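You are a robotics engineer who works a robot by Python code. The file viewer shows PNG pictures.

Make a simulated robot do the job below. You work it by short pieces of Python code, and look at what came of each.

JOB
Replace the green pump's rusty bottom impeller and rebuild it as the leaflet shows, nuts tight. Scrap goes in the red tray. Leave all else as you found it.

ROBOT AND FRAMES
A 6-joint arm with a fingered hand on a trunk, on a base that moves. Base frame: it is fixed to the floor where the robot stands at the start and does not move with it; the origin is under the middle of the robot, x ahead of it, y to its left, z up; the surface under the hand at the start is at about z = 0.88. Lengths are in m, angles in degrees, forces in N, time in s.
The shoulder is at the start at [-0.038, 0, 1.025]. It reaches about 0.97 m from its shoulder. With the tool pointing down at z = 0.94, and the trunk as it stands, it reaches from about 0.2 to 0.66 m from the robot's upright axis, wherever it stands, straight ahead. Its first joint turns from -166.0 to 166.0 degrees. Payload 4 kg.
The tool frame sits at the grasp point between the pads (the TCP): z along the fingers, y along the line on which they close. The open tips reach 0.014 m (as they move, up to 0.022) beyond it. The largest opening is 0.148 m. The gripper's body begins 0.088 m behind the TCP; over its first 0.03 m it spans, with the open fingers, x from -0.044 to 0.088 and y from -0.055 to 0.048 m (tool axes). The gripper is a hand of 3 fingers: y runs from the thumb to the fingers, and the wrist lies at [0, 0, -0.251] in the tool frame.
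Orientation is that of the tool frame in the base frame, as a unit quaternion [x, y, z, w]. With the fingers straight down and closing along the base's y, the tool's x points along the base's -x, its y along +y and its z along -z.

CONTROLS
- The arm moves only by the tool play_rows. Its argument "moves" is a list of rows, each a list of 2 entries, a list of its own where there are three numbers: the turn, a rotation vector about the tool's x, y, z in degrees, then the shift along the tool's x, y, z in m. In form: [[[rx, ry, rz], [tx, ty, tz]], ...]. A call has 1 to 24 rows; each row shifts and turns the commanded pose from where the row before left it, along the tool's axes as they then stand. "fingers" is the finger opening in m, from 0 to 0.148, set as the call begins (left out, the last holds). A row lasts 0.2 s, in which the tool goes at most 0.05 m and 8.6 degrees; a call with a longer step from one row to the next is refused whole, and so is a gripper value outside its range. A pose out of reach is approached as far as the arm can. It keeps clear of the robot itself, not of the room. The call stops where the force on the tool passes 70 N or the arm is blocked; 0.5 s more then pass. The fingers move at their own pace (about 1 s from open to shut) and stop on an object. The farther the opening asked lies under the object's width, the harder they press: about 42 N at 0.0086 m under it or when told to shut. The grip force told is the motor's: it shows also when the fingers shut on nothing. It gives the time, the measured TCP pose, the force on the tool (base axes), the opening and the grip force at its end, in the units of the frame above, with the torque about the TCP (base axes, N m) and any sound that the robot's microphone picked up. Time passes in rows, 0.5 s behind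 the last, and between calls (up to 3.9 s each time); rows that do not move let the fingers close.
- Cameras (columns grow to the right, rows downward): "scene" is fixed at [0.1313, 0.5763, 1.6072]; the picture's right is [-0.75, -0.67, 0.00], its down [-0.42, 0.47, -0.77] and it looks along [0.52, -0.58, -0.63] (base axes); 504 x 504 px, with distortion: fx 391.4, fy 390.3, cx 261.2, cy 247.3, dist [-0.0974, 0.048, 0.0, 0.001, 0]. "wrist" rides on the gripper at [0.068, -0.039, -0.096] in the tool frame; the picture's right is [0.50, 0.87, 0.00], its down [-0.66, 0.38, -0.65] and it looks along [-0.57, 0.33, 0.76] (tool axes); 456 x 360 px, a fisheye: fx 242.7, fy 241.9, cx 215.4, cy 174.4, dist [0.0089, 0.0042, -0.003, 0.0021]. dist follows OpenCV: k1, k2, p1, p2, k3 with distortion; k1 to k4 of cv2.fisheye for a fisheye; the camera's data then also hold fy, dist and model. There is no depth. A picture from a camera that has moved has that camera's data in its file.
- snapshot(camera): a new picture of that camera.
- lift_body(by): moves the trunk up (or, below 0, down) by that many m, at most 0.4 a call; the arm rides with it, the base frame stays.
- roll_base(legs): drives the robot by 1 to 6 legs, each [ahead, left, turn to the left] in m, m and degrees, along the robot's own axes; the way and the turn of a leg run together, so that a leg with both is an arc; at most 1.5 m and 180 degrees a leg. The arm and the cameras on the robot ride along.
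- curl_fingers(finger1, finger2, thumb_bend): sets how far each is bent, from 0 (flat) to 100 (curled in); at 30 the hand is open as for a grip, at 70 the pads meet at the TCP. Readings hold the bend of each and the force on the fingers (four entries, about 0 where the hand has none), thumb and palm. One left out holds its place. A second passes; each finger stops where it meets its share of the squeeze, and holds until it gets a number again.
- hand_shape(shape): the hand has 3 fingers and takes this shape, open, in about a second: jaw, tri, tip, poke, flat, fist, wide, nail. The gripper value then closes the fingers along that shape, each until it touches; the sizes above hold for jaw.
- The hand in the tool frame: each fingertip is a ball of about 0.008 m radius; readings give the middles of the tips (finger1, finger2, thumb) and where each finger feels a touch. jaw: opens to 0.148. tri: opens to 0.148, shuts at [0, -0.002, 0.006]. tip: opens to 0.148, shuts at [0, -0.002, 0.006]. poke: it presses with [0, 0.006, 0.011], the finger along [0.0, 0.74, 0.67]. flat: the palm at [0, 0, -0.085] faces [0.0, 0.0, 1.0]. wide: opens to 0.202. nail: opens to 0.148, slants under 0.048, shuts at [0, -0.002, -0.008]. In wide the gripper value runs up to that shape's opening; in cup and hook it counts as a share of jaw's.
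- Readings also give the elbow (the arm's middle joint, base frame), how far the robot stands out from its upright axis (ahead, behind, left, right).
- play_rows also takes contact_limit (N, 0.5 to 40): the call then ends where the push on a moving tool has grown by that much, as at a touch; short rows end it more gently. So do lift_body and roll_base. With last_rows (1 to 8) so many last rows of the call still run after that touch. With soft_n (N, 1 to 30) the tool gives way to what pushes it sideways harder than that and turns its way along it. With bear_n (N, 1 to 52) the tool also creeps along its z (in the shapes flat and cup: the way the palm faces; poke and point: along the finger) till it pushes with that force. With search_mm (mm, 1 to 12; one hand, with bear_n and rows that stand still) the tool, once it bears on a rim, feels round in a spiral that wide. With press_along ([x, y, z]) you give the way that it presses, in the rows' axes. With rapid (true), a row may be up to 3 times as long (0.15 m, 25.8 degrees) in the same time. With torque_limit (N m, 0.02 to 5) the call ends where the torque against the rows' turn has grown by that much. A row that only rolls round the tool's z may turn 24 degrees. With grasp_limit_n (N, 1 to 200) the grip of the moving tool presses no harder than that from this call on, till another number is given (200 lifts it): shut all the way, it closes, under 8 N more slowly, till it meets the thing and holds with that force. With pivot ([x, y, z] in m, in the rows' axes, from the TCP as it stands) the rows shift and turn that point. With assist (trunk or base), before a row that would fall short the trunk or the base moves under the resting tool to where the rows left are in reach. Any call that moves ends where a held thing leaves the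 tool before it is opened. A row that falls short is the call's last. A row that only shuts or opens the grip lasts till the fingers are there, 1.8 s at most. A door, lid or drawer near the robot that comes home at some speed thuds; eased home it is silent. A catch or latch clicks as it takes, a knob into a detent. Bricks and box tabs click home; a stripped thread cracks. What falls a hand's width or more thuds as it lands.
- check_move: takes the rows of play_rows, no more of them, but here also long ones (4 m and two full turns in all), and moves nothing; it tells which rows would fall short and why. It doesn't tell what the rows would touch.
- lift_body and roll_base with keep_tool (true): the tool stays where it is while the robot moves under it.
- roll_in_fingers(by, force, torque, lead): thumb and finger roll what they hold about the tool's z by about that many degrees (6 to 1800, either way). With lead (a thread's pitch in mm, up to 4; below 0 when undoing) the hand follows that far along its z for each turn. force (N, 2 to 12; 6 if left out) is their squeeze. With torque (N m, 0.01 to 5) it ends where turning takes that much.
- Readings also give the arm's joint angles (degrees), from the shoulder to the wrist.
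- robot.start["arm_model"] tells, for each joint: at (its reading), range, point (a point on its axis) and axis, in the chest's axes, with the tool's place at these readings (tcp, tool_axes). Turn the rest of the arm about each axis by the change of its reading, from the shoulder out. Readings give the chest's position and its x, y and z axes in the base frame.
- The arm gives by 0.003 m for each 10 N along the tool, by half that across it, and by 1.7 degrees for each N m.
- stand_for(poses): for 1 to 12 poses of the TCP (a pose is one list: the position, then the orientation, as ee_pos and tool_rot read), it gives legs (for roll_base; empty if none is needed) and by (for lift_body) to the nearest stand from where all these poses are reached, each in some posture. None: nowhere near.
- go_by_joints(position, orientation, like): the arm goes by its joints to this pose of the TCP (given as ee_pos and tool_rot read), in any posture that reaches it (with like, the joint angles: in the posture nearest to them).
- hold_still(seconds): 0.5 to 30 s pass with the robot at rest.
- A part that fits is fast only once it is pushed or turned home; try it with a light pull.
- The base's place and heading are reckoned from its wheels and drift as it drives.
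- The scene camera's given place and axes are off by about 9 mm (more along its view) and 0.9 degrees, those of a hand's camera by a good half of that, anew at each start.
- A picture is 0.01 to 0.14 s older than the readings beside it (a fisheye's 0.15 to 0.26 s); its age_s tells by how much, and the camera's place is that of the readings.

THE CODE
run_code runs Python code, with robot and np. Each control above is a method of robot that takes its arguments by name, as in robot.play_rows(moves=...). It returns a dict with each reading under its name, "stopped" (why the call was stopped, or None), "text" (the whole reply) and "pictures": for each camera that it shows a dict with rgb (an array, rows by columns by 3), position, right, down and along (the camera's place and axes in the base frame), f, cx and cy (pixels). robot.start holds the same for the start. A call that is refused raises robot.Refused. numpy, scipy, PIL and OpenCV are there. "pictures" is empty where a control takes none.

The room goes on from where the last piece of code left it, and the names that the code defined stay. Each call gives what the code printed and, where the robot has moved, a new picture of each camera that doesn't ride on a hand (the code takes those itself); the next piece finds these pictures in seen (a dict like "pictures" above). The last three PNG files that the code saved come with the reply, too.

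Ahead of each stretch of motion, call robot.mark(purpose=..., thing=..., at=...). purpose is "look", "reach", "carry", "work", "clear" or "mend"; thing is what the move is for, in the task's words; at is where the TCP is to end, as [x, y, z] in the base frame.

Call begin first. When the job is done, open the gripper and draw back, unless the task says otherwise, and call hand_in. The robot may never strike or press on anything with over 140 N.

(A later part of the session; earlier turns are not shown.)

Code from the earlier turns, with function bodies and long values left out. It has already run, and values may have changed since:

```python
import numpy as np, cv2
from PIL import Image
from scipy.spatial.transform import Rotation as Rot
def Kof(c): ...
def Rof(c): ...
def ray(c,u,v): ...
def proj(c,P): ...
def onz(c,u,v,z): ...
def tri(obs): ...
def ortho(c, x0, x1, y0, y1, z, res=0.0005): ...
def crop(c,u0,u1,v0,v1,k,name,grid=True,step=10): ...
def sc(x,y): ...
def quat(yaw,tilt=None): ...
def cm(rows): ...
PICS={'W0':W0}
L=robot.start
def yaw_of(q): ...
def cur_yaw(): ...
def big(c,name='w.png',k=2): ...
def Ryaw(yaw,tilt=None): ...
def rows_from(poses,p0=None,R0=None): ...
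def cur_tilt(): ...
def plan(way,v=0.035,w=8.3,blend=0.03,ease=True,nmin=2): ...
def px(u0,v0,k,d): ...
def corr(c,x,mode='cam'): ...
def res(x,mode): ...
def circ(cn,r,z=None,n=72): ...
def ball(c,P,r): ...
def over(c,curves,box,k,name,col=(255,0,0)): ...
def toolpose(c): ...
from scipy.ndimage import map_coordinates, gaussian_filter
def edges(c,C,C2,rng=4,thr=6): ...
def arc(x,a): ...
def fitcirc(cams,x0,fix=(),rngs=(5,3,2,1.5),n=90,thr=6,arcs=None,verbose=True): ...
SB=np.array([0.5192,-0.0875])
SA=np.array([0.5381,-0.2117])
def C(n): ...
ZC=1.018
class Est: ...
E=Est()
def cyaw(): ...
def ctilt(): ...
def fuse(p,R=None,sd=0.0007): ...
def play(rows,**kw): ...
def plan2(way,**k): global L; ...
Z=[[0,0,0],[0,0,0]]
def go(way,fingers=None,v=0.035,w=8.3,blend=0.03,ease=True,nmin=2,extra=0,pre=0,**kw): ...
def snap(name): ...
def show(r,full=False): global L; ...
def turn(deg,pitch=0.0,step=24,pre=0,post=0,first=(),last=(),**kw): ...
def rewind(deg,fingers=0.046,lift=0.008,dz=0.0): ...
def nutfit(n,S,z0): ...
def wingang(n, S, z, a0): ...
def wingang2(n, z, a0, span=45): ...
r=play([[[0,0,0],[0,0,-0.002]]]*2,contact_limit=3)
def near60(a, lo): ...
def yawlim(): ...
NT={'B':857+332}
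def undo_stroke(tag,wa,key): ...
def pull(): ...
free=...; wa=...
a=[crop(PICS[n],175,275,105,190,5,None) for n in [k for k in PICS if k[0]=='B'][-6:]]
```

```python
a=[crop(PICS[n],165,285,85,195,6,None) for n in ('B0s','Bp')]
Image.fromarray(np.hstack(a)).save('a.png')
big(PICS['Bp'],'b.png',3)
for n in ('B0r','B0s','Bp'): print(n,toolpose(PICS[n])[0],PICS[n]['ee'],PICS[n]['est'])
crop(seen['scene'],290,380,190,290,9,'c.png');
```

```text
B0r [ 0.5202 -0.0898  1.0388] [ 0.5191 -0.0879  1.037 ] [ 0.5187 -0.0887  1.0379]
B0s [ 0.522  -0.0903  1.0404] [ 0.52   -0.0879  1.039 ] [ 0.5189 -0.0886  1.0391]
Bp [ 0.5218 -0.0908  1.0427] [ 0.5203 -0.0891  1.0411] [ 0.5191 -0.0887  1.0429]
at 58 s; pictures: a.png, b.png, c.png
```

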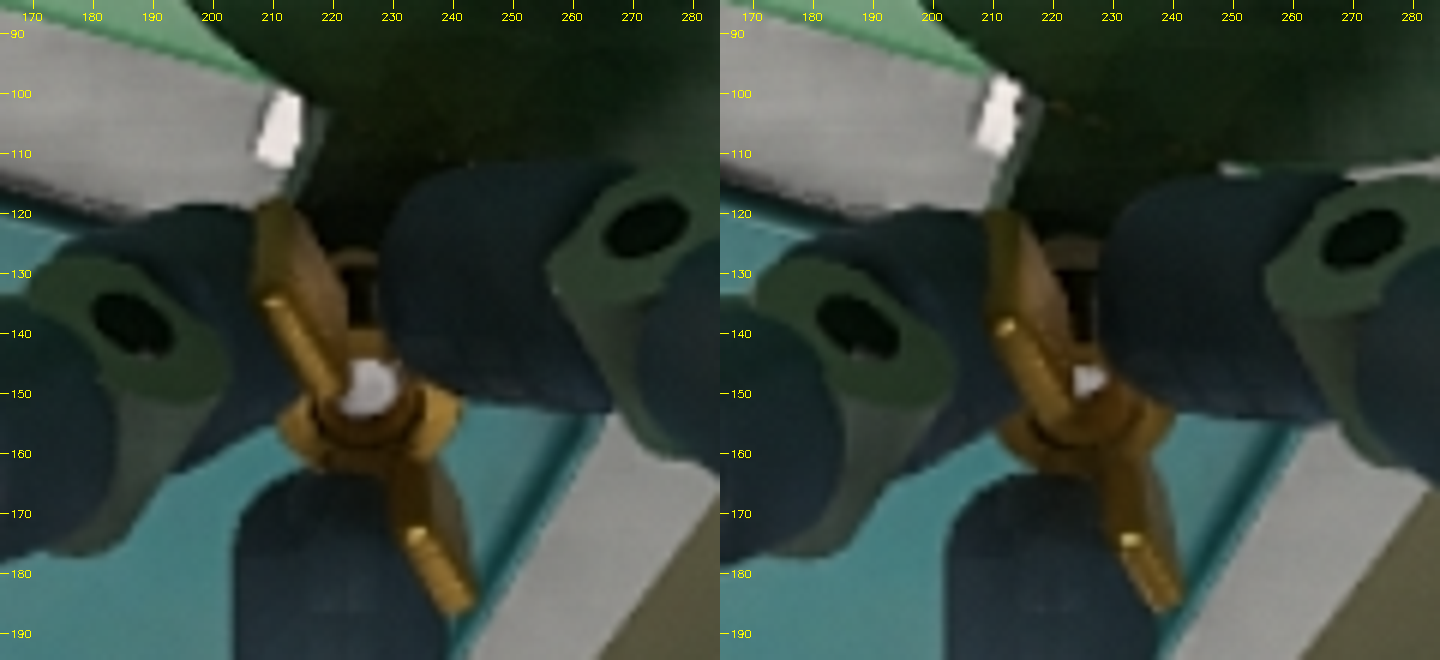

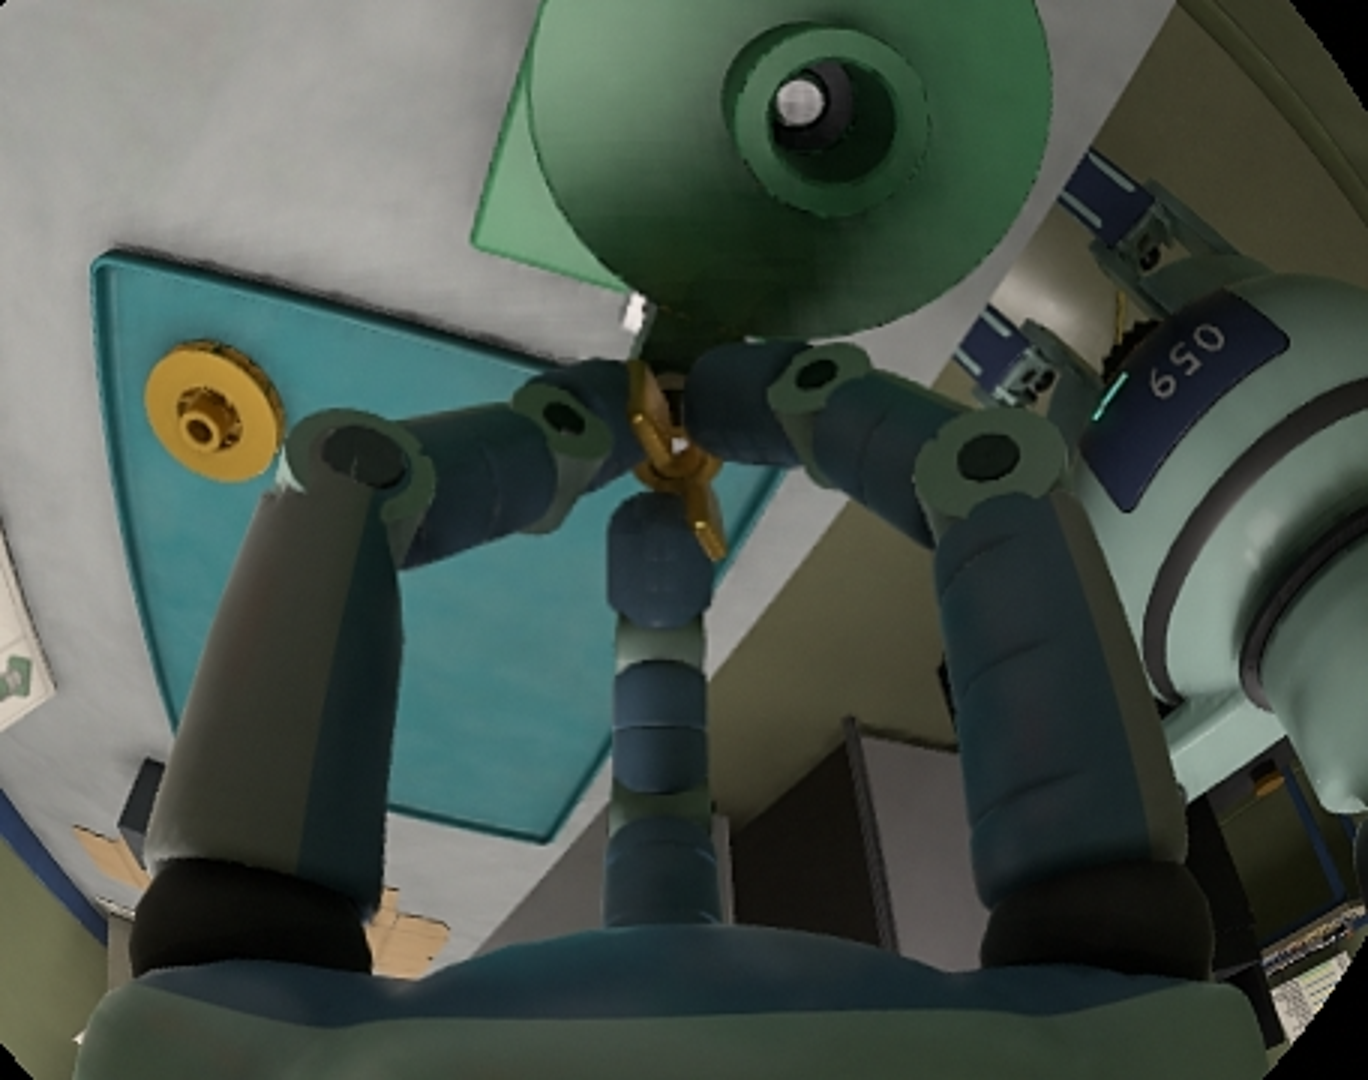

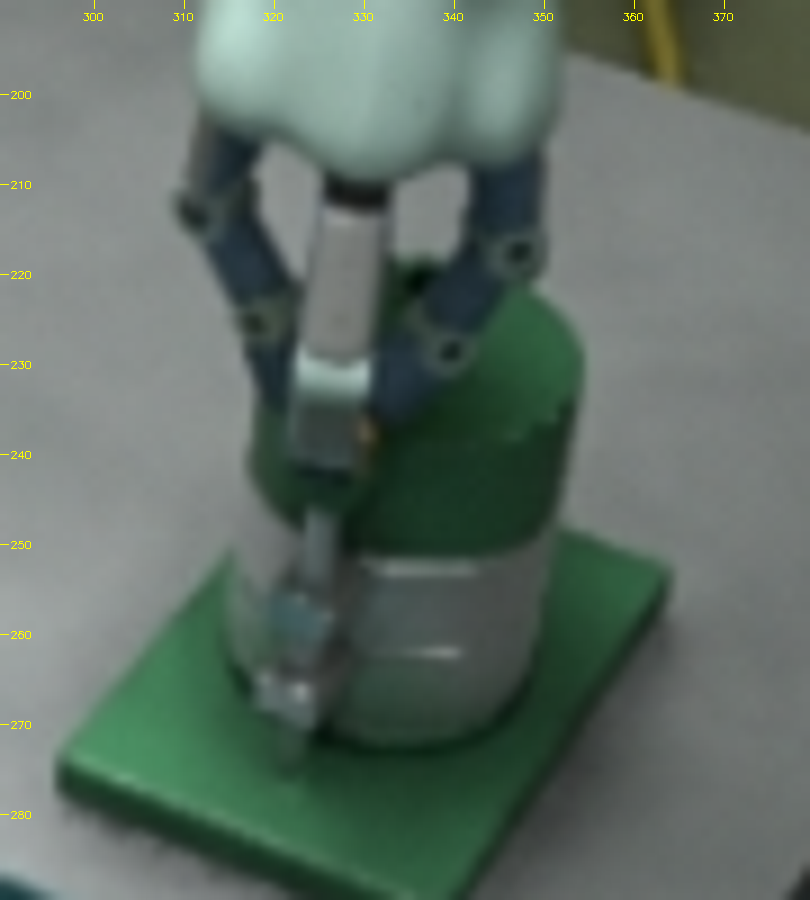

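```python
robot.mark(purpose='carry',thing='left wing nut',at=[0.456,0.018,0.905])
r=play([[[0,0,0],[0,0,-d]] for d in(0.002,0.003,0.003,0.005,0.008)])
print(r['fingertips']);c=snap('Bl')
crop(c,150,300,60,200,7,'a.png')
c0=C('W9');cB=C('Bl')
# mat corners from the hand camera and the scene camera
for n,uv in(('W2',(305,89)),('W2',(229,214)),('W3',(409.5,47.5))): print(n,[onz(C(n),*uv,z) for z in(0.89,0.895)])
print(tri([(C('W2'),229,214),(C('W3'),409.5,47.5),(C('W9'),30,105)]))
print(tri([(C('W2'),268.8,208.2),(C('W9'),70.3,156.3)]))
```

```text
t 59.5 | ee [0.5197, -0.0887, 1.0648] yaw 88.7 F [-0.5, -0.8, 0.2] T [-0.01, 0.02, -0.01] w 0.014 gf 7.3 ff [7.9, 1.3, 0.0, 0.0, 8.0, 0.0]
   > touch: [[0.0062, 0.004, 0.0053], [-0.0129, 0.0152, 0.0035], [0.0028, -0.0053, 0.0052]]
   est [ 0.5193 -0.0887  1.0641] yaw 89.0 tilt [-0.07  0.14]
[[0.0112, 0.0062, 0.005], [-0.0184, 0.0098, 0.0037], [-0.0004, -0.0087, 0.0047]]
W2 [array([ 0.4208, -0.028 ,  0.89  ]), array([ 0.4201, -0.0307,  0.895 ])]
W2 [array([0.7347, 0.029 , 0.89  ]), array([0.7296, 0.0255, 0.895 ])]
W3 [array([0.7369, 0.0228, 0.89  ]), array([0.7325, 0.0216, 0.895 ])]
(array([0.7198, 0.0186, 0.9071]), [np.float64(0.001969977619154175), np.float64(0.0014342974902462708), np.float64(0.0009767118876110913)])
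(array([0.6553, 0.0767, 0.9101]), [np.float64(0.0012209386475917632), np.float64(0.0012209386475918248)])
at 60 s; pictures: scene, a.png
```

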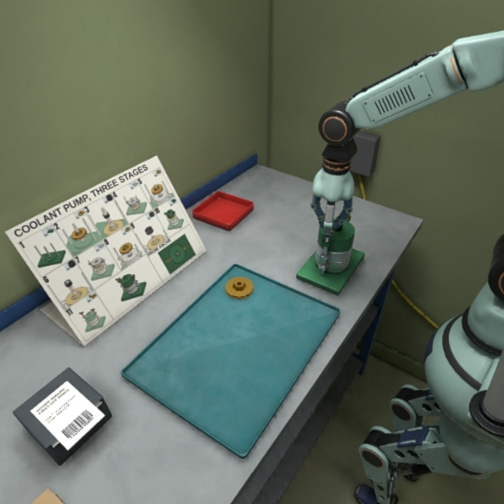

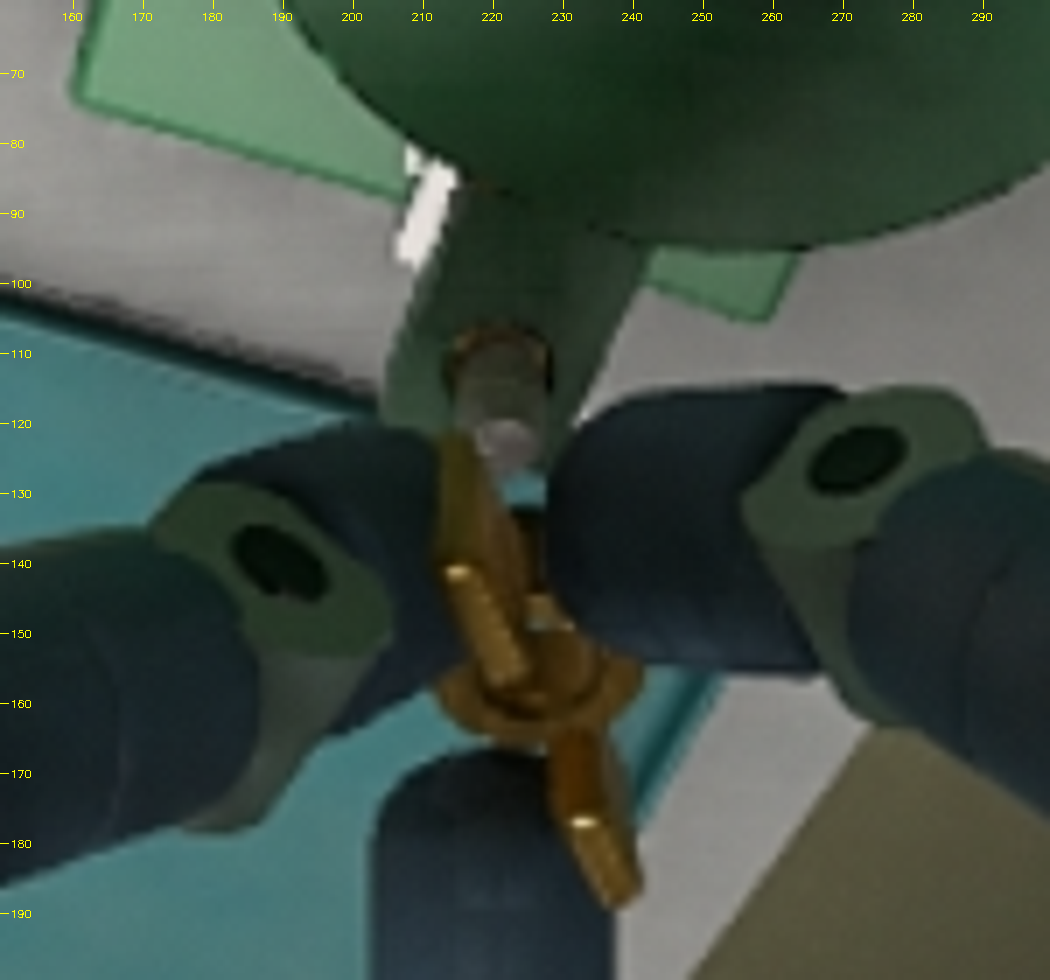

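```python
M0=np.array([0.42,-0.03]);e1=np.array([-0.158,0.9874]);e2=np.array([0.9874,0.158])
def mat(s,t): return M0+s*e1+t*e2
NB=mat(0.055,0.06);print(NB)
robot.mark(purpose='carry',thing='left wing nut',at=[*NB,0.905])
try:
    go([([*(NB+[0.006,-0.015]),1.05],10),([*NB,0.96],-60),([*NB,0.922],-80)],v=0.03,w=14,blend=0.06)
except robot.Refused as e:
    print('refused',e)
    go([([*(NB+[0.006,-0.015]),1.05],25),([*NB,0.96],-30),([*NB,0.922],-45)],v=0.03,blend=0.06)
c=snap('Bm0');big(c,'b.png',2)
r=go([([*NB,0.892],None)],v=0.004,ease=False,contact_limit=2.5)
print(r['fingertips']);c=snap('Bm1');crop(c,150,300,80,220,6,'a.png');
```

```text
[0.4706 0.0338]
refused row 2 steps farther than a row can; nothing moved
t 63.6 | ee [0.4706, 0.0356, 0.9227] yaw -45.0 F [0.1, 0.2, -0.5] T [-0.02, 0.0, 0.02] w 0.0146 gf 10.0 ff [9.2, 2.5, 0.0, 0.0, 7.0, 0.0]
   > touch: [[0.005, 0.0022, 0.0049], [-0.0118, 0.0115, 0.006], [0.0043, -0.0037, 0.0041]]
   est [0.4706 0.0345 0.9223] yaw -45.0 tilt [0.03 0.07]
t 65.5 | ee [0.4685, 0.0323, 0.9038] yaw -45.2 F [-0.5, 0.0, -0.4] T [-0.01, -0.02, 0.01] w 0.0143 gf 9.9 ff [10.4, 2.9, 0.0, 0.0, 7.1, 0.1]
   > touch: [[0.0046, 0.0024, 0.0059], [-0.0127, 0.0103, 0.0072], [0.0048, -0.0039, 0.0037]]
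   > stopped in row 7: the force on the tool changed by as much as was asked; the commanded pose now lies on the row's line, as far along as the tool got
   est [0.47   0.0335 0.9038] yaw -45.1 tilt [0.03 0.09]
[[0.0095, 0.0038, 0.0044], [-0.0169, 0.0091, 0.0037], [0.0006, -0.0064, 0.0034]]
at 66 s; pictures: scene, b.png, a.png
```

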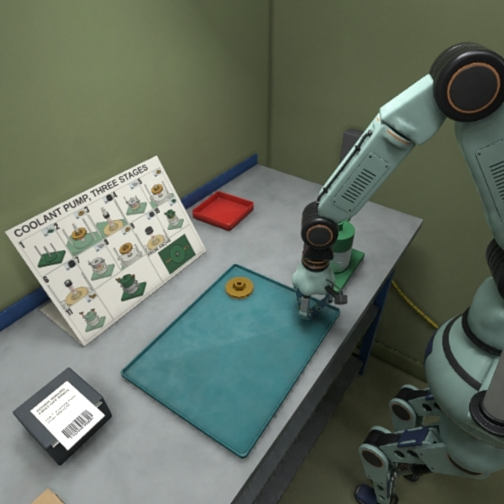

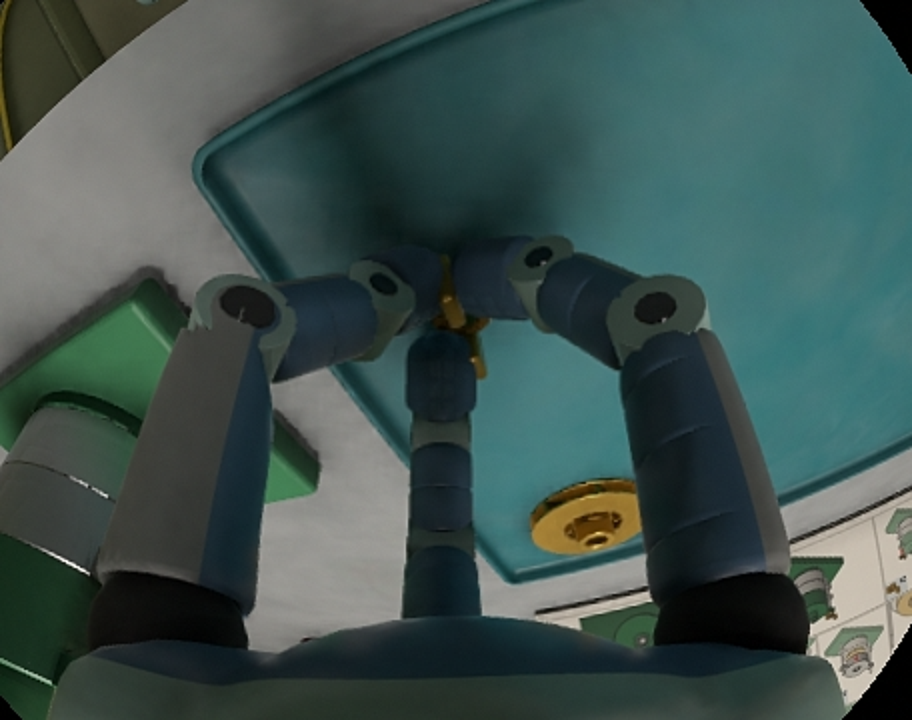

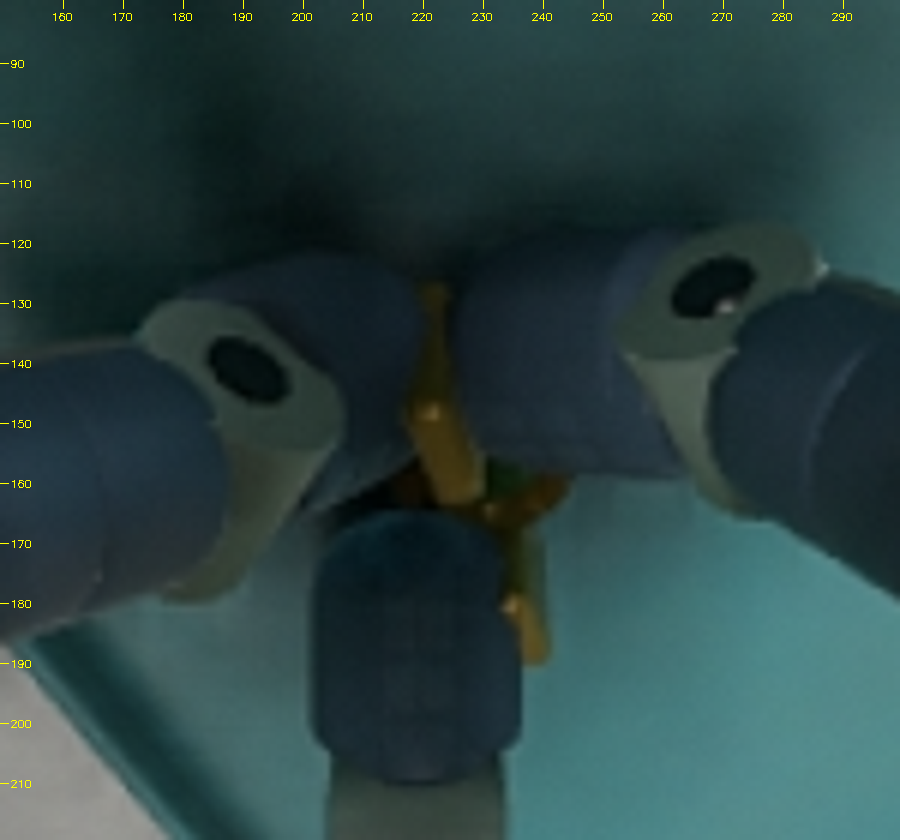

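```python
robot.mark(purpose='clear',thing='left wing nut',at=[*NB,0.95])
go([([*NB,0.925],-45),([*NB,0.95],-62)],fingers=0.05,pre=2,v=0.02,blend=0.01)
c=snap('Bm2');crop(c,150,300,40,200,6,'a.png')
robot.mark(purpose='reach',thing='right wing nut',at=[*SA,1.034])
go([([*(NB+[0.005,-0.015]),1.08],-120),([*SA,1.08],-235),([*SA,1.052],-259.6)],fingers=0.040,v=0.035,w=8.5,blend=0.04)
c=snap('A0');big(c,'b.png',3)
st,hb=nutfit('A0',SA,1.027);print(wingang('A0',st[:2],1.036,100),toolpose(c)[0],yawlim())
```

```text
t 67.9 | ee [0.471, 0.0343, 0.9501] yaw -62.1 F [0.2, -0.2, 0.0] T [-0.02, 0.02, -0.04] w 0.0505 gf 0.1 ff [0.0, 0.0, 0.1, 0.1, 0.0, 0.0]
   est [0.4707 0.0339 0.95  ] yaw -62.0 tilt [-0.   -0.06]
t 70.9 | ee [0.4997, -0.0705, 1.0805] yaw -165.3 F [-0.4, -0.9, 0.1] T [0.02, 0.02, 0.01] w 0.0401 gf 0.1 ff [0.0, 0.1, 0.0, 0.0, 0.1, 0.0]
   est [ 0.4999 -0.0709  1.0802] yaw -165.0 tilt [ 0. -0.]
t 73.7 | ee [0.5377, -0.2111, 1.0514] yaw -259.6 F [0.0, -0.5, 0.0] T [0.01, -0.01, 0.0] w 0.0401 gf 0.1 ff [0.0, 0.0, 0.0, 0.1, 0.0, 0.0]
   est [ 0.5377 -0.2113  1.0518] yaw -259.7 tilt [0.02 0.02]
A0 stud [ 0.5402 -0.2113  1.03    0.003 ] hub [ 0.5402 -0.2113  1.027   0.0083]
102.52794168200147 [ 0.5388 -0.2118  1.0513] (np.float64(-271.11119857352503), np.float64(72.88880142647497))
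at 74 s; pictures: scene, a.png, b.png
```

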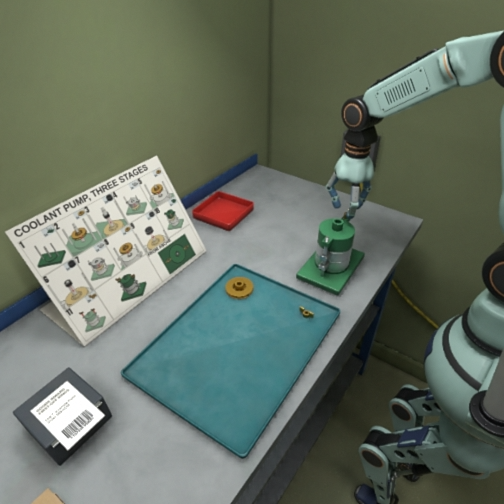

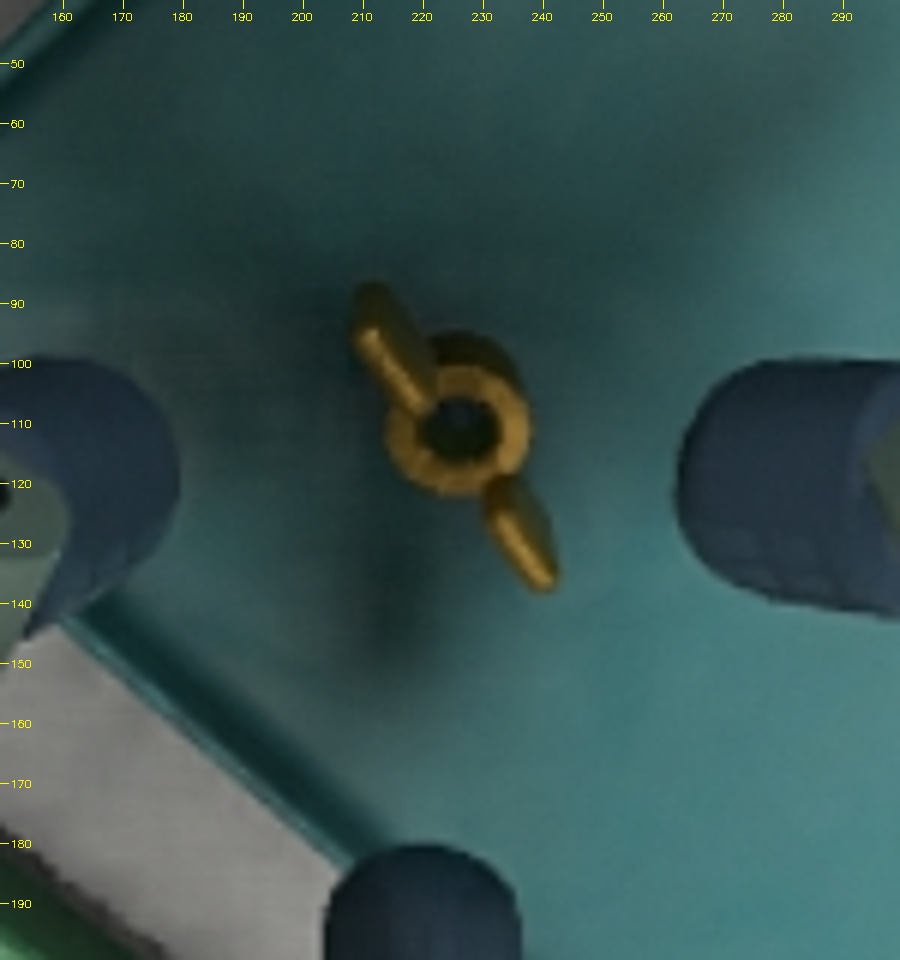

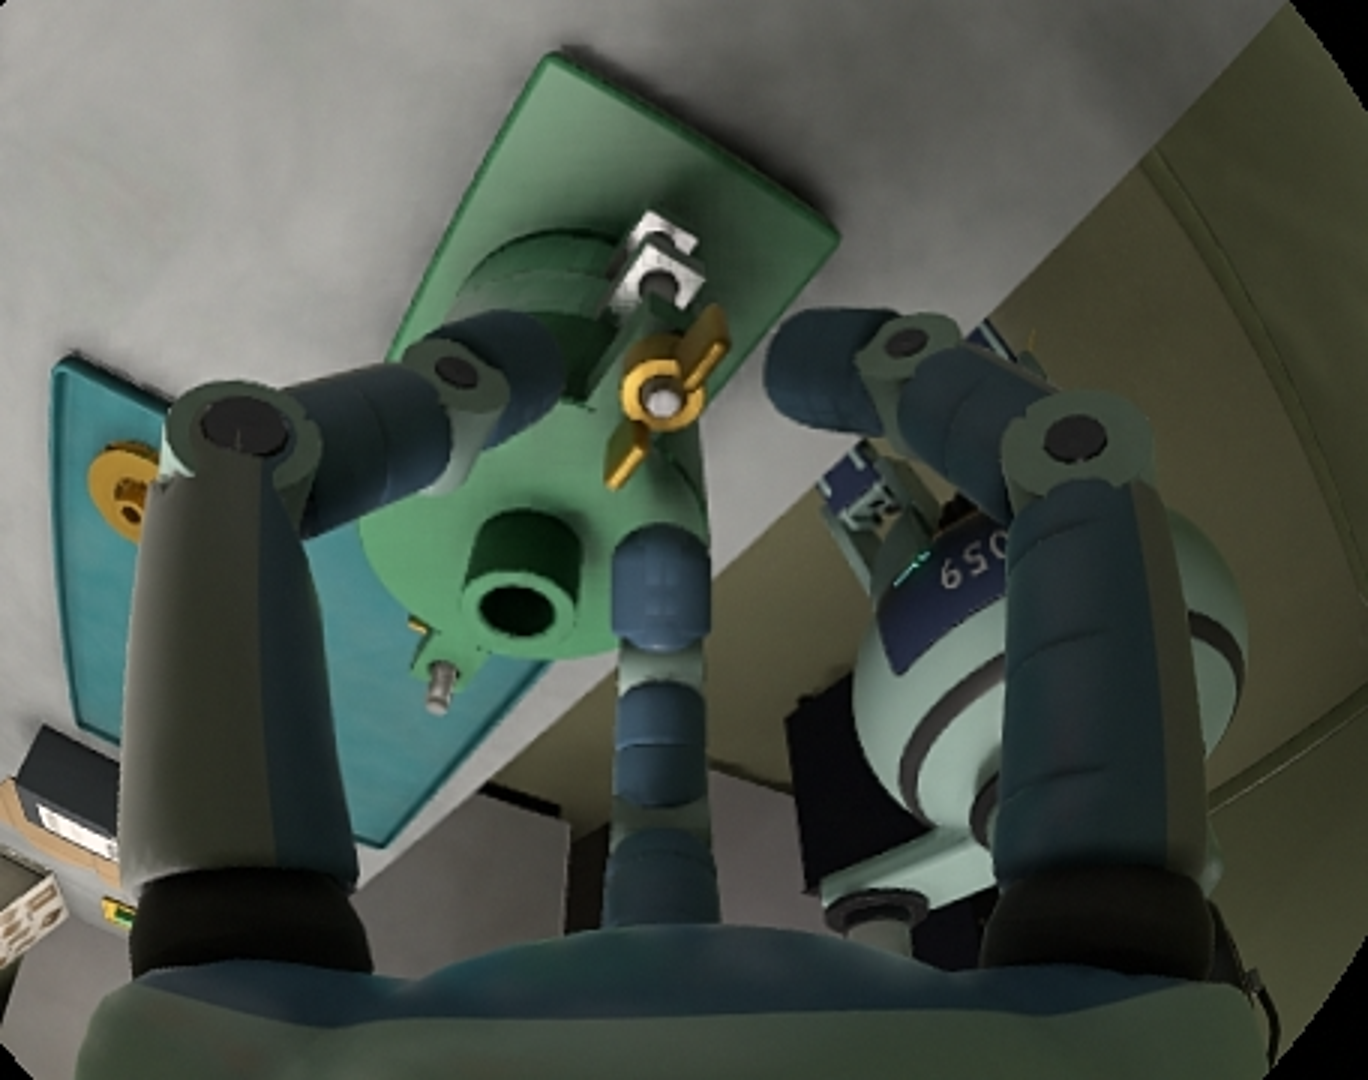

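```python
def rewind(deg,fingers=0.046,lift=0.008,dz=0.0,dxy=(0,0)):
    sg=np.sign(deg);n=int(np.ceil((abs(deg)-16)/24));a=(abs(deg)-16)/n
    rows=[Z,[[0,0,0],[0,0,-lift*0.6]],[[0,0,float(-sg*8)],[0,0,-lift*0.4]]]+[[[0,0,float(-sg*a)],[0,0,0]]]*n
    Rn=E.R*Rot.from_rotvec([0,0,-sg*(abs(deg)-8)],degrees=True)
    rows+=[[[0,0,float(-sg*8)],Rn.inv().apply([dxy[0],dxy[1],-(lift-dz)]).tolist()]]
    return play(rows,fingers=fingers)
SA=np.array([0.5386,-0.2112]);ZN=1.0338
r=go([([*SA,ZN],-258.5)],v=0.008)
robot.mark(purpose='work',thing='right wing nut',at=[*SA,1.035])
r=turn(327,pitch=0.00125,pre=3,first=(3,5,8,12),last=(12,),fingers=0.010,grasp_limit_n=16,torque_limit=1.2)
print(r['fingertips']);snap('A0s');wa=wingang2('A0s',.003,101+327-5);NT['A']=wa-101;print(wa)
def undo_stroke(tag,wa,key,S,g=10,fingers=0.010,amount=None):
    lo,hi=yawlim();psi=near60(wa,lo+4)
    if amount is not None: psi=near60(wa,hi-4-amount-59)
    rewind(psi-cyaw(),dz=ZN-E.p[2],dxy=S-E.p[:2]);n='%sr'%tag;snap(n)
    p,R=toolpose(PICS[n]);wa2=wingang(n,p[:2],1.036+NT[key]/360*.00125+(p[2]-E.p[2]),wa);print('   wing',wa,'->',wa2)
    off=(wa2-cyaw()+30)%60-30
    if abs(off)>10: print('   off by',off);return None
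    d=hi-4-cyaw()
    r=turn(d,pitch=0.00125,pre=2,first=(12,),last=(12,),fingers=fingers,grasp_limit_n=g,torque_limit=1.0)
    n='%ss'%tag;snap(n);wa3=wingang2(n,.003+NT[key]/360*.00125,wa2+d-4);NT[key]+=wa3-wa;print('   wing now',wa3,'expected',wa2+d,'total',NT[key],r['fingertips'])
    return wa3
wa=undo_stroke('A1',wa,'A',SA)
a=[crop(PICS[n],175,275,105,195,5,None) for n in ('A0s','A1r','A1s') if n in PICS]
Image.fromarray(np.hstack(a)).save('a.png')
```

```text
t 74.8 | ee [0.5381, -0.2096, 1.0341] yaw -258.4 F [0.3, -0.2, -0.4] T [-0.02, 0.01, -0.01] w 0.0401 gf 0.0 ff [0.1, 0.2, 0.1, 0.0, 0.0, 0.0]
   est [ 0.5384 -0.2107  1.0339] yaw -258.5 tilt [-0.03 -0.04]
t 79.9 | ee [0.5378, -0.2092, 1.0354] yaw 69.0 F [-3.2, 4.7, 0.8] T [0.01, 0.0, -0.03] w 0.0175 gf 16.0 ff [17.2, 11.7, 0.0, 0.1, 12.0, 0.1]
   > touch: [[0.0102, 0.0042, 0.0049], [-0.005, 0.004, 0.0042], [0.0021, -0.0088, 0.0045]]
   est [ 0.5384 -0.2105  1.0351] yaw 68.6 tilt [0.02 0.  ]
[[0.011, 0.0067, 0.0059], [-0.0103, 0.0059, 0.0034], [-0.0002, -0.0147, 0.004]]
425.84383336440845
t 85.2 | ee [0.538, -0.212, 1.0352] yaw -234.4 F [-0.2, -0.5, 0.0] T [0.02, 0.0, 0.01] w 0.0469 gf 0.1 ff [0.1, 0.0, 0.1, 0.1, 0.0, 0.0]
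   est [ 0.5385 -0.2114  1.0341] yaw -234.2 tilt [0.02 0.12]
   wing 425.84383336440845 -> 419.41727147125636
t 89.5 | ee [0.538, -0.2125, 1.0346] yaw 69.1 F [-3.7, -4.4, -1.4] T [0.03, 0.01, -0.02] w 0.0161 gf 10.0 ff [7.1, 9.0, 0.1, 0.0, 9.1, 0.0]
   > touch: [[0.007, 0.0035, 0.004], [-0.009, 0.0035, 0.005], [-0.0031, -0.0102, 0.0052]]
   est [ 0.5386 -0.2115  1.0352] yaw 69.0 tilt [-0.08  0.13]
   wing now 719.4950032481278 expected 722.5860735071475 total 618.4950032481278 [[0.0114, 0.0061, 0.0035], [-0.0127, 0.0076, 0.0046], [0.0, -0.0132, 0.0045]]
at 89 s; pictures: scene, a.png
```

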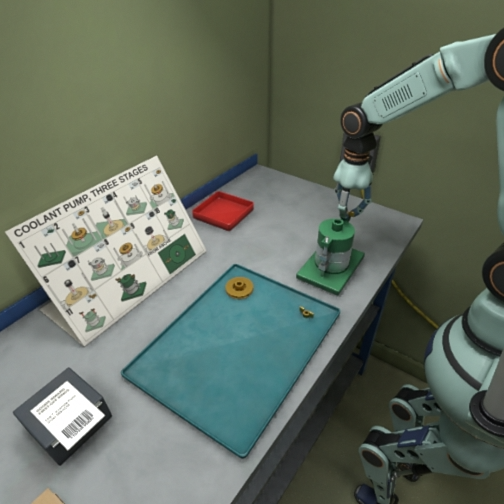

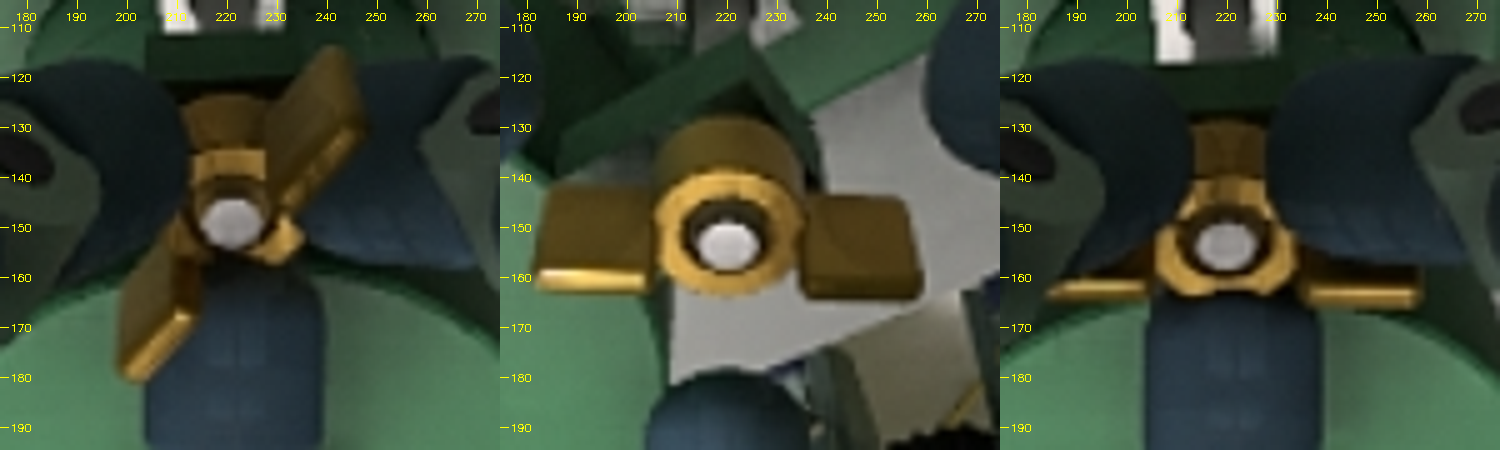

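```python
free=False;done=[]
for i in (2,3):
    w2=undo_stroke('A%d'%i,wa,'A',SA);done.append(i)
    if w2 is None: break
    wa=w2
    if NT['A']>1100:
        free=pull()
        if free: break
print('free',free,NT);snap('Ap')
ks=[k for i in done for k in('A%dr'%i,'A%ds'%i) if k in PICS]+['Ap']
Image.fromarray(np.hstack([crop(PICS[n],180,265,110,195,4,None) for n in ks])).save('a.png')
```

```text
t 95.0 | ee [0.5376, -0.2103, 1.0364] yaw -240.9 F [0.1, -0.1, 0.8] T [-0.03, 0.01, 0.01] w 0.0465 gf 0.1 ff [0.0, 0.0, 0.0, 0.0, 0.1, 0.0]
   est [ 0.5385 -0.211   1.0342] yaw -240.6 tilt [-0.05  0.11]
   wing 719.4950032481278 -> 723.5854826516952
t 99.3 | ee [0.5389, -0.2113, 1.0355] yaw 69.5 F [-0.3, -0.3, 2.3] T [0.0, 0.03, -0.06] w 0.0213 gf 9.1 ff [6.6, 7.0, 0.0, 0.0, 0.5, 0.0]
   > touch: [[0.0076, 0.0063, 0.0042], [-0.0077, 0.0069, 0.0048], [0.0004, -0.0067, 0.0038]]
   est [ 0.5386 -0.2111  1.0354] yaw 69.5 tilt [-0.01  0.07]
   wing now 1023.1798500412709 expected 1033.686511006451 total 922.1798500412709 [[0.0131, 0.0075, 0.004], [-0.013, 0.0067, 0.0044], [-0.0005, -0.0144, 0.004]]
t 104.0 | ee [0.5394, -0.2117, 1.0331] yaw -237.1 F [1.2, 0.4, 0.2] T [0.01, -0.04, 0.02] w 0.0467 gf 0.0 ff [0.0, 0.1, 0.1, 0.0, 0.0, 0.1]
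   est [ 0.5387 -0.2113  1.0337] yaw -236.9 tilt [-0.    0.07]
   wing 1023.1798500412709 -> 1026.1788368905482
t 108.5 | ee [0.537, -0.2098, 1.0327] yaw 69.2 F [-3.1, 2.1, -0.2] T [-0.03, 0.0, -0.03] w 0.0158 gf 10.1 ff [9.0, 6.4, 0.0, 0.0, 8.8, 0.0]
   > touch: [[0.01, 0.0033, 0.0046], [-0.0092, 0.003, 0.0048], [-0.0003, -0.0092, 0.0051]]
   est [ 0.5386 -0.2112  1.0345] yaw 69.2 tilt [-0.03  0.14]
   wing now 1329.0295989949132 expected 1332.2585923055337 total 1228.0295989949132 [[0.0116, 0.0065, 0.0053], [-0.0121, 0.0068, 0.0044], [-0.0003, -0.0153, 0.0054]]
t 109.5 | ee [0.5369, -0.2097, 1.0327] yaw 69.4 F [-3.5, 0.9, -0.5] T [0.0, 0.03, -0.06] w 0.0163 gf 10.3 ff [10.0, 6.6, 0.1, 0.0, 9.3, 0.1]
   > touch: [[0.0094, 0.0032, 0.0053], [-0.0087, 0.0032, 0.0053], [0.0008, -0.0093, 0.0055]]
   > stopped in row 2: the force on the tool changed by as much as was asked; the commanded pose now lies on the row's line, as far along as the tool got
   est [ 0.5384 -0.2111  1.0329] yaw 69.2 tilt [-0.05  0.24]
free False {'B': np.float64(1507.3275782484632), 'A': np.float64(1228.0295989949132)}
at 110 s; pictures: scene, a.png
```

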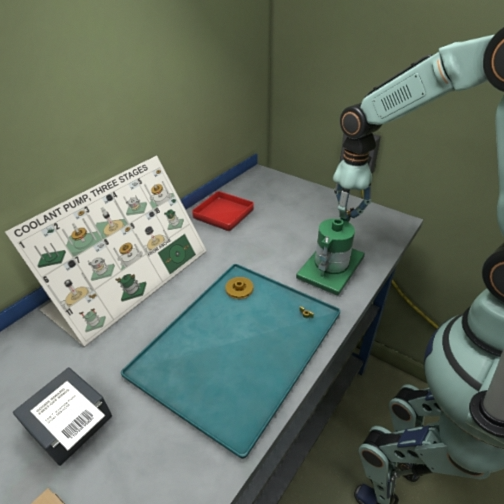

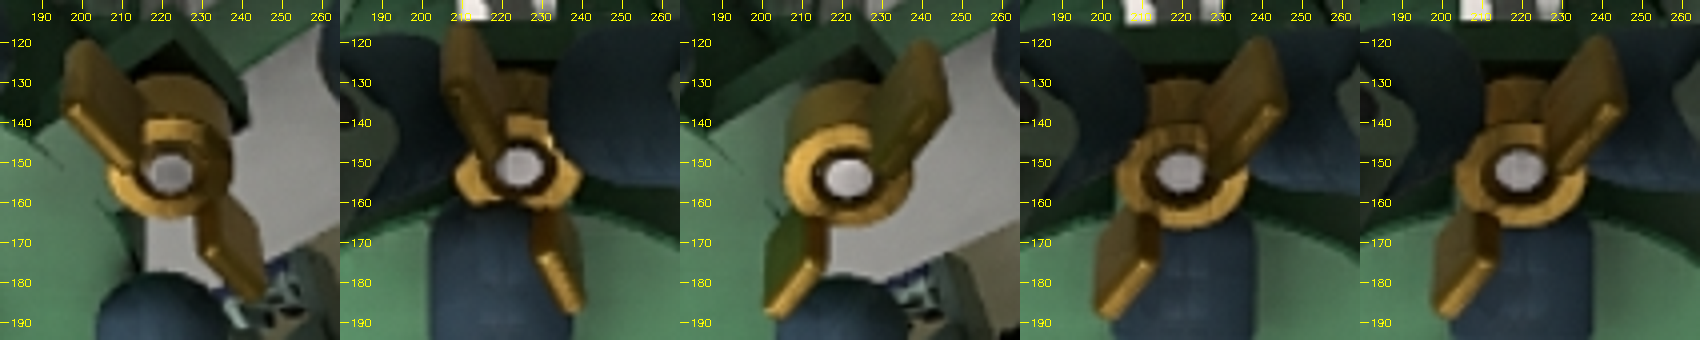

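```python
E.p[2]=1.0343
w2=undo_stroke('A4',wa,'A',SA,g=8)
if w2 is not None:
    wa=w2;free=pull()
print('free',free,NT);snap('Ap2')
Image.fromarray(np.hstack([crop(PICS[n],175,275,105,195,5,None) for n in('A4r','A4s','Ap2') if n in PICS])).save('a.png')
```

```text
t 114.5 | ee [0.5382, -0.2098, 1.0353] yaw -231.1 F [0.3, -1.1, 0.0] T [0.02, 0.03, 0.0] w 0.0464 gf 0.0 ff [0.0, 0.1, 0.1, 0.0, 0.1, 0.0]
   est [ 0.5386 -0.211   1.0344] yaw -231.0 tilt [-0.04  0.24]
   wing 1329.0295989949132 -> 1325.3157048165917
t 118.8 | ee [0.5386, -0.2124, 1.0346] yaw 69.8 F [-2.6, -1.0, 0.5] T [0.01, -0.01, -0.01] w 0.0176 gf 8.3 ff [8.1, 6.7, 0.1, 0.0, 3.3, 0.0]
   > touch: [[0.007, 0.0044, 0.0048], [-0.0076, 0.005, 0.0054], [-0.0021, -0.0088, 0.0041]]
   est [ 0.5387 -0.2112  1.0354] yaw 69.5 tilt [0.02 0.22]
   wing now 1632.8908621349171 expected 1625.708429005732 total 1531.8908621349171 [[0.0122, 0.0061, 0.0048], [-0.0146, 0.0073, 0.0053], [-0.0006, -0.0128, 0.004]]
t 119.6 | ee [0.5384, -0.2111, 1.0376] yaw 69.6 F [-3.2, -2.2, -1.9] T [0.01, -0.01, 0.0] w 0.018 gf 8.1 ff [8.3, 6.0, 0.1, 0.1, 3.5, 0.1]
   > touch: [[0.0072, 0.0053, 0.0054], [-0.008, 0.0061, 0.0045], [-0.0019, -0.0088, 0.004]]
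   est [ 0.5388 -0.2113  1.0392] yaw 69.6 tilt [0.06 0.16]
free True {'B': np.float64(1507.3275782484632), 'A': np.float64(1531.8908621349171)}
at 120 s; pictures: scene, a.png
```

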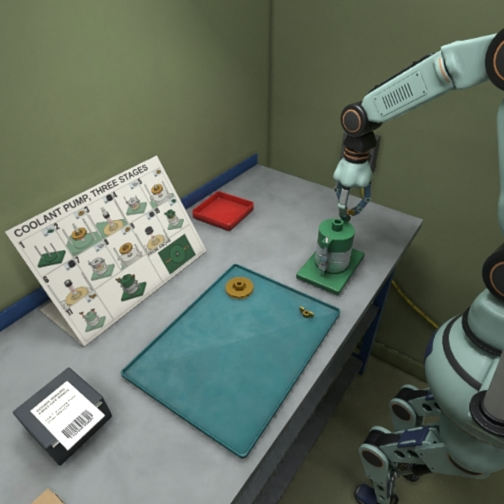

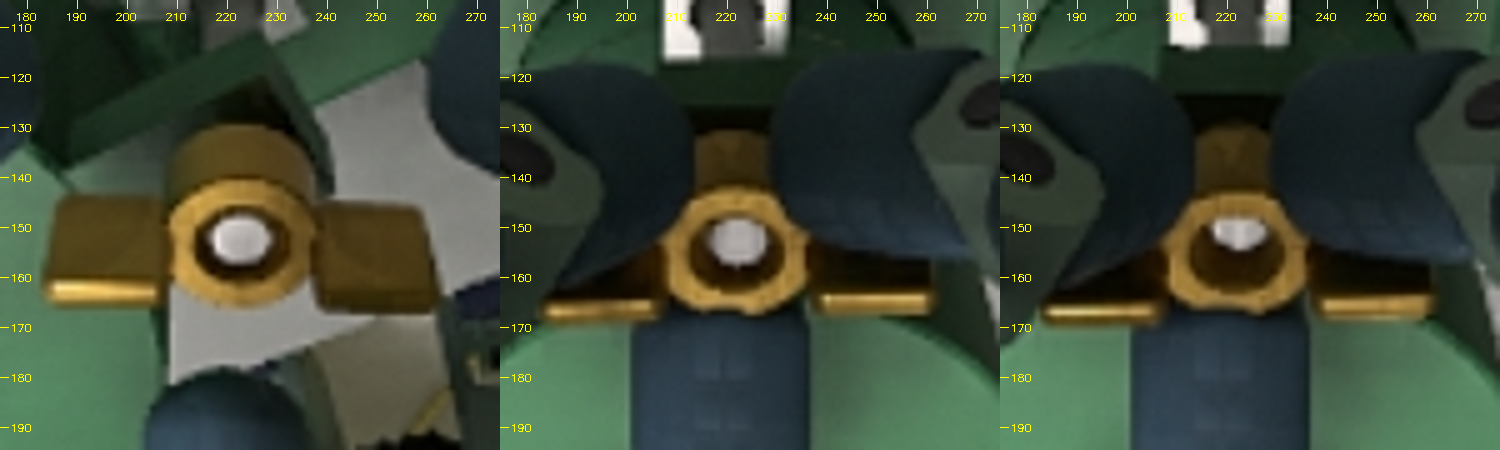

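```python
NA=mat(0.055,0.13);print(NA)
robot.mark(purpose='carry',thing='right wing nut',at=[*NA,0.904])
p=E.p.copy();y=cyaw()
rows=[[[0,0,0],[0,0,-d]] for d in(0.002,0.004,0.006)]
E0=(E.p.copy(),E.R);E.p=E.p+[0,0,0.012]
rows+=plan2([([*p[:2],1.075],y-10),([*(NA+[0,-0.01]),1.075],-30),([*NA,0.916],-75)],v=0.035,blend=[0.02,0.06]);E.p,E.R=E0
print(len(rows));r=play(rows)
c=snap('Am0')
r=go([([*NA,0.895],None)],v=0.004,ease=False,contact_limit=2.5)
c=snap('Am1');big(c,'a.png',2)
```

```text
[0.5397 0.0448]
22
t 124.5 | ee [0.5411, 0.0474, 0.9147] yaw -75.2 F [-0.2, 0.1, -0.1] T [-0.04, 0.02, -0.01] w 0.0177 gf 5.6 ff [4.9, 4.9, 0.1, 0.0, 2.2, 0.1]
   > touch: [[0.0058, 0.006, 0.0057], [-0.0091, 0.0042, 0.005], [-0.0025, -0.0092, 0.0056]]
   est [0.5402 0.0458 0.9155] yaw -75.0 tilt [-0. -0.]
t 126.3 | ee [0.5408, 0.0461, 0.8985] yaw -75.0 F [1.3, -0.3, 0.9] T [0.0, -0.03, -0.02] w 0.0178 gf 7.1 ff [5.8, 7.1, 0.0, 0.1, 3.3, 0.0]
   > touch: [[0.0059, 0.0045, 0.0038], [-0.01, 0.0052, 0.0058], [-0.0023, -0.0088, 0.0052]]
   > stopped in row 6: the force on the tool changed by as much as was asked; the commanded pose now lies on the row's line, as far along as the tool got
   est [0.5401 0.0454 0.8982] yaw -75.1 tilt [-0.01 -0.06]
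at 126 s; pictures: scene, a.png
```

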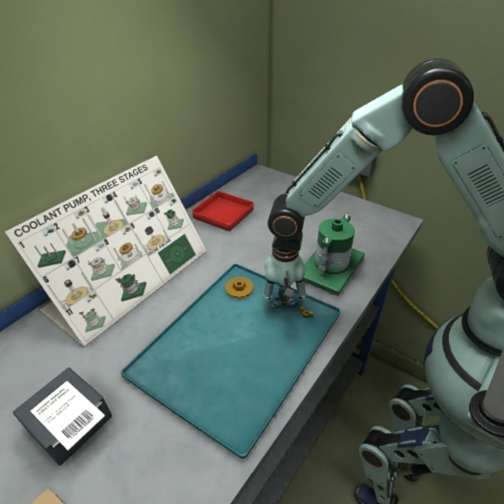

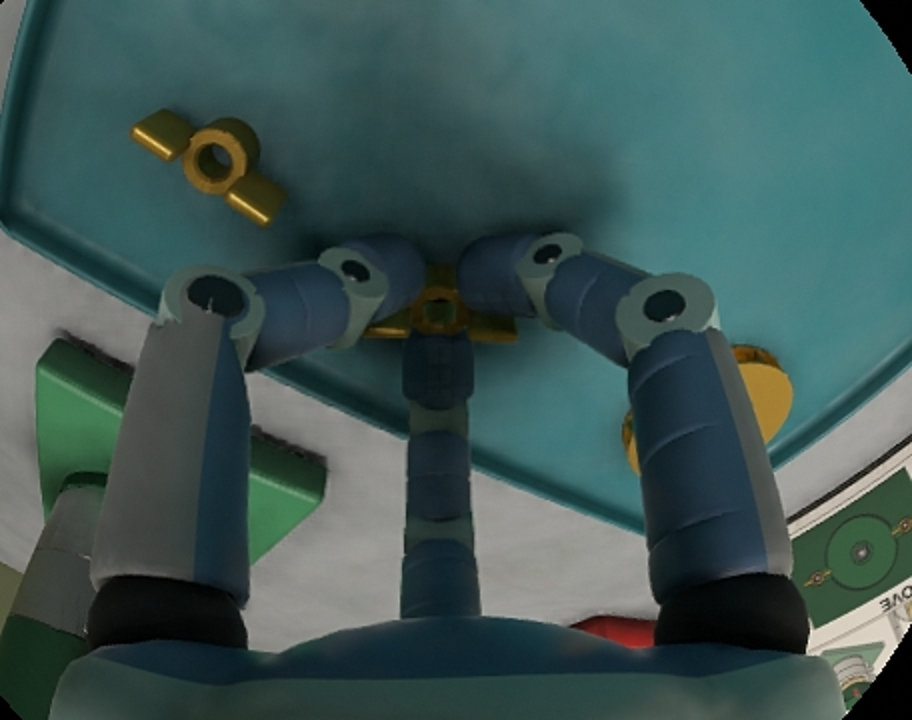

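```python
PC=np.array([0.5290,-0.1495]);YP=-81.1
robot.mark(purpose='clear',thing='right wing nut',at=[*NA,0.94])
go([([*NA,0.94],None)],fingers=0.05,pre=2,v=0.025)
snap('Am2')
robot.mark(purpose='reach',thing='cover',at=[*PC,1.006])
go([([*NA,1.085],None),([*PC,1.085],YP),([*PC,1.055],YP)],fingers=0.118,v=0.04,blend=[0.05,0.025])
c=snap('C0');big(c,'a.png',3)
x=fitcirc([C('C0')],[*PC,ZC,0.0461],fix=(2,3));print(toolpose(c)[0]);x=fitcirc([C('C0')],[*PC,ZC,0.0461],fix=(3,))
```

```text
t 128.6 | ee [0.5386, 0.0439, 0.9421] yaw -75.0 F [0.3, 0.0, -0.7] T [-0.02, -0.01, -0.03] w 0.0485 gf 0.1 ff [0.0, 0.1, 0.0, 0.1, 0.0, 0.0]
   est [0.5394 0.0446 0.9409] yaw -75.1 tilt [ 0.01 -0.07]
t 131.0 | ee [0.5297, -0.1506, 1.0541] yaw -81.1 F [-0.3, 0.0, 0.1] T [0.02, 0.0, 0.0] w 0.1163 gf 0.0 ff [0.1, 0.1, 0.1, 0.0, 0.0, 0.0]
   est [ 0.5293 -0.15    1.0546] yaw -81.1 tilt [0.01 0.06]
circle [ 0.5268 -0.1462  1.018   0.0461] n 41 med res 0.29
[ 0.5291 -0.1501  1.0547]
circle [ 0.5266 -0.1474  1.0146  0.0461] n 79 med res 0.25
at 131 s; pictures: scene, a.png
```

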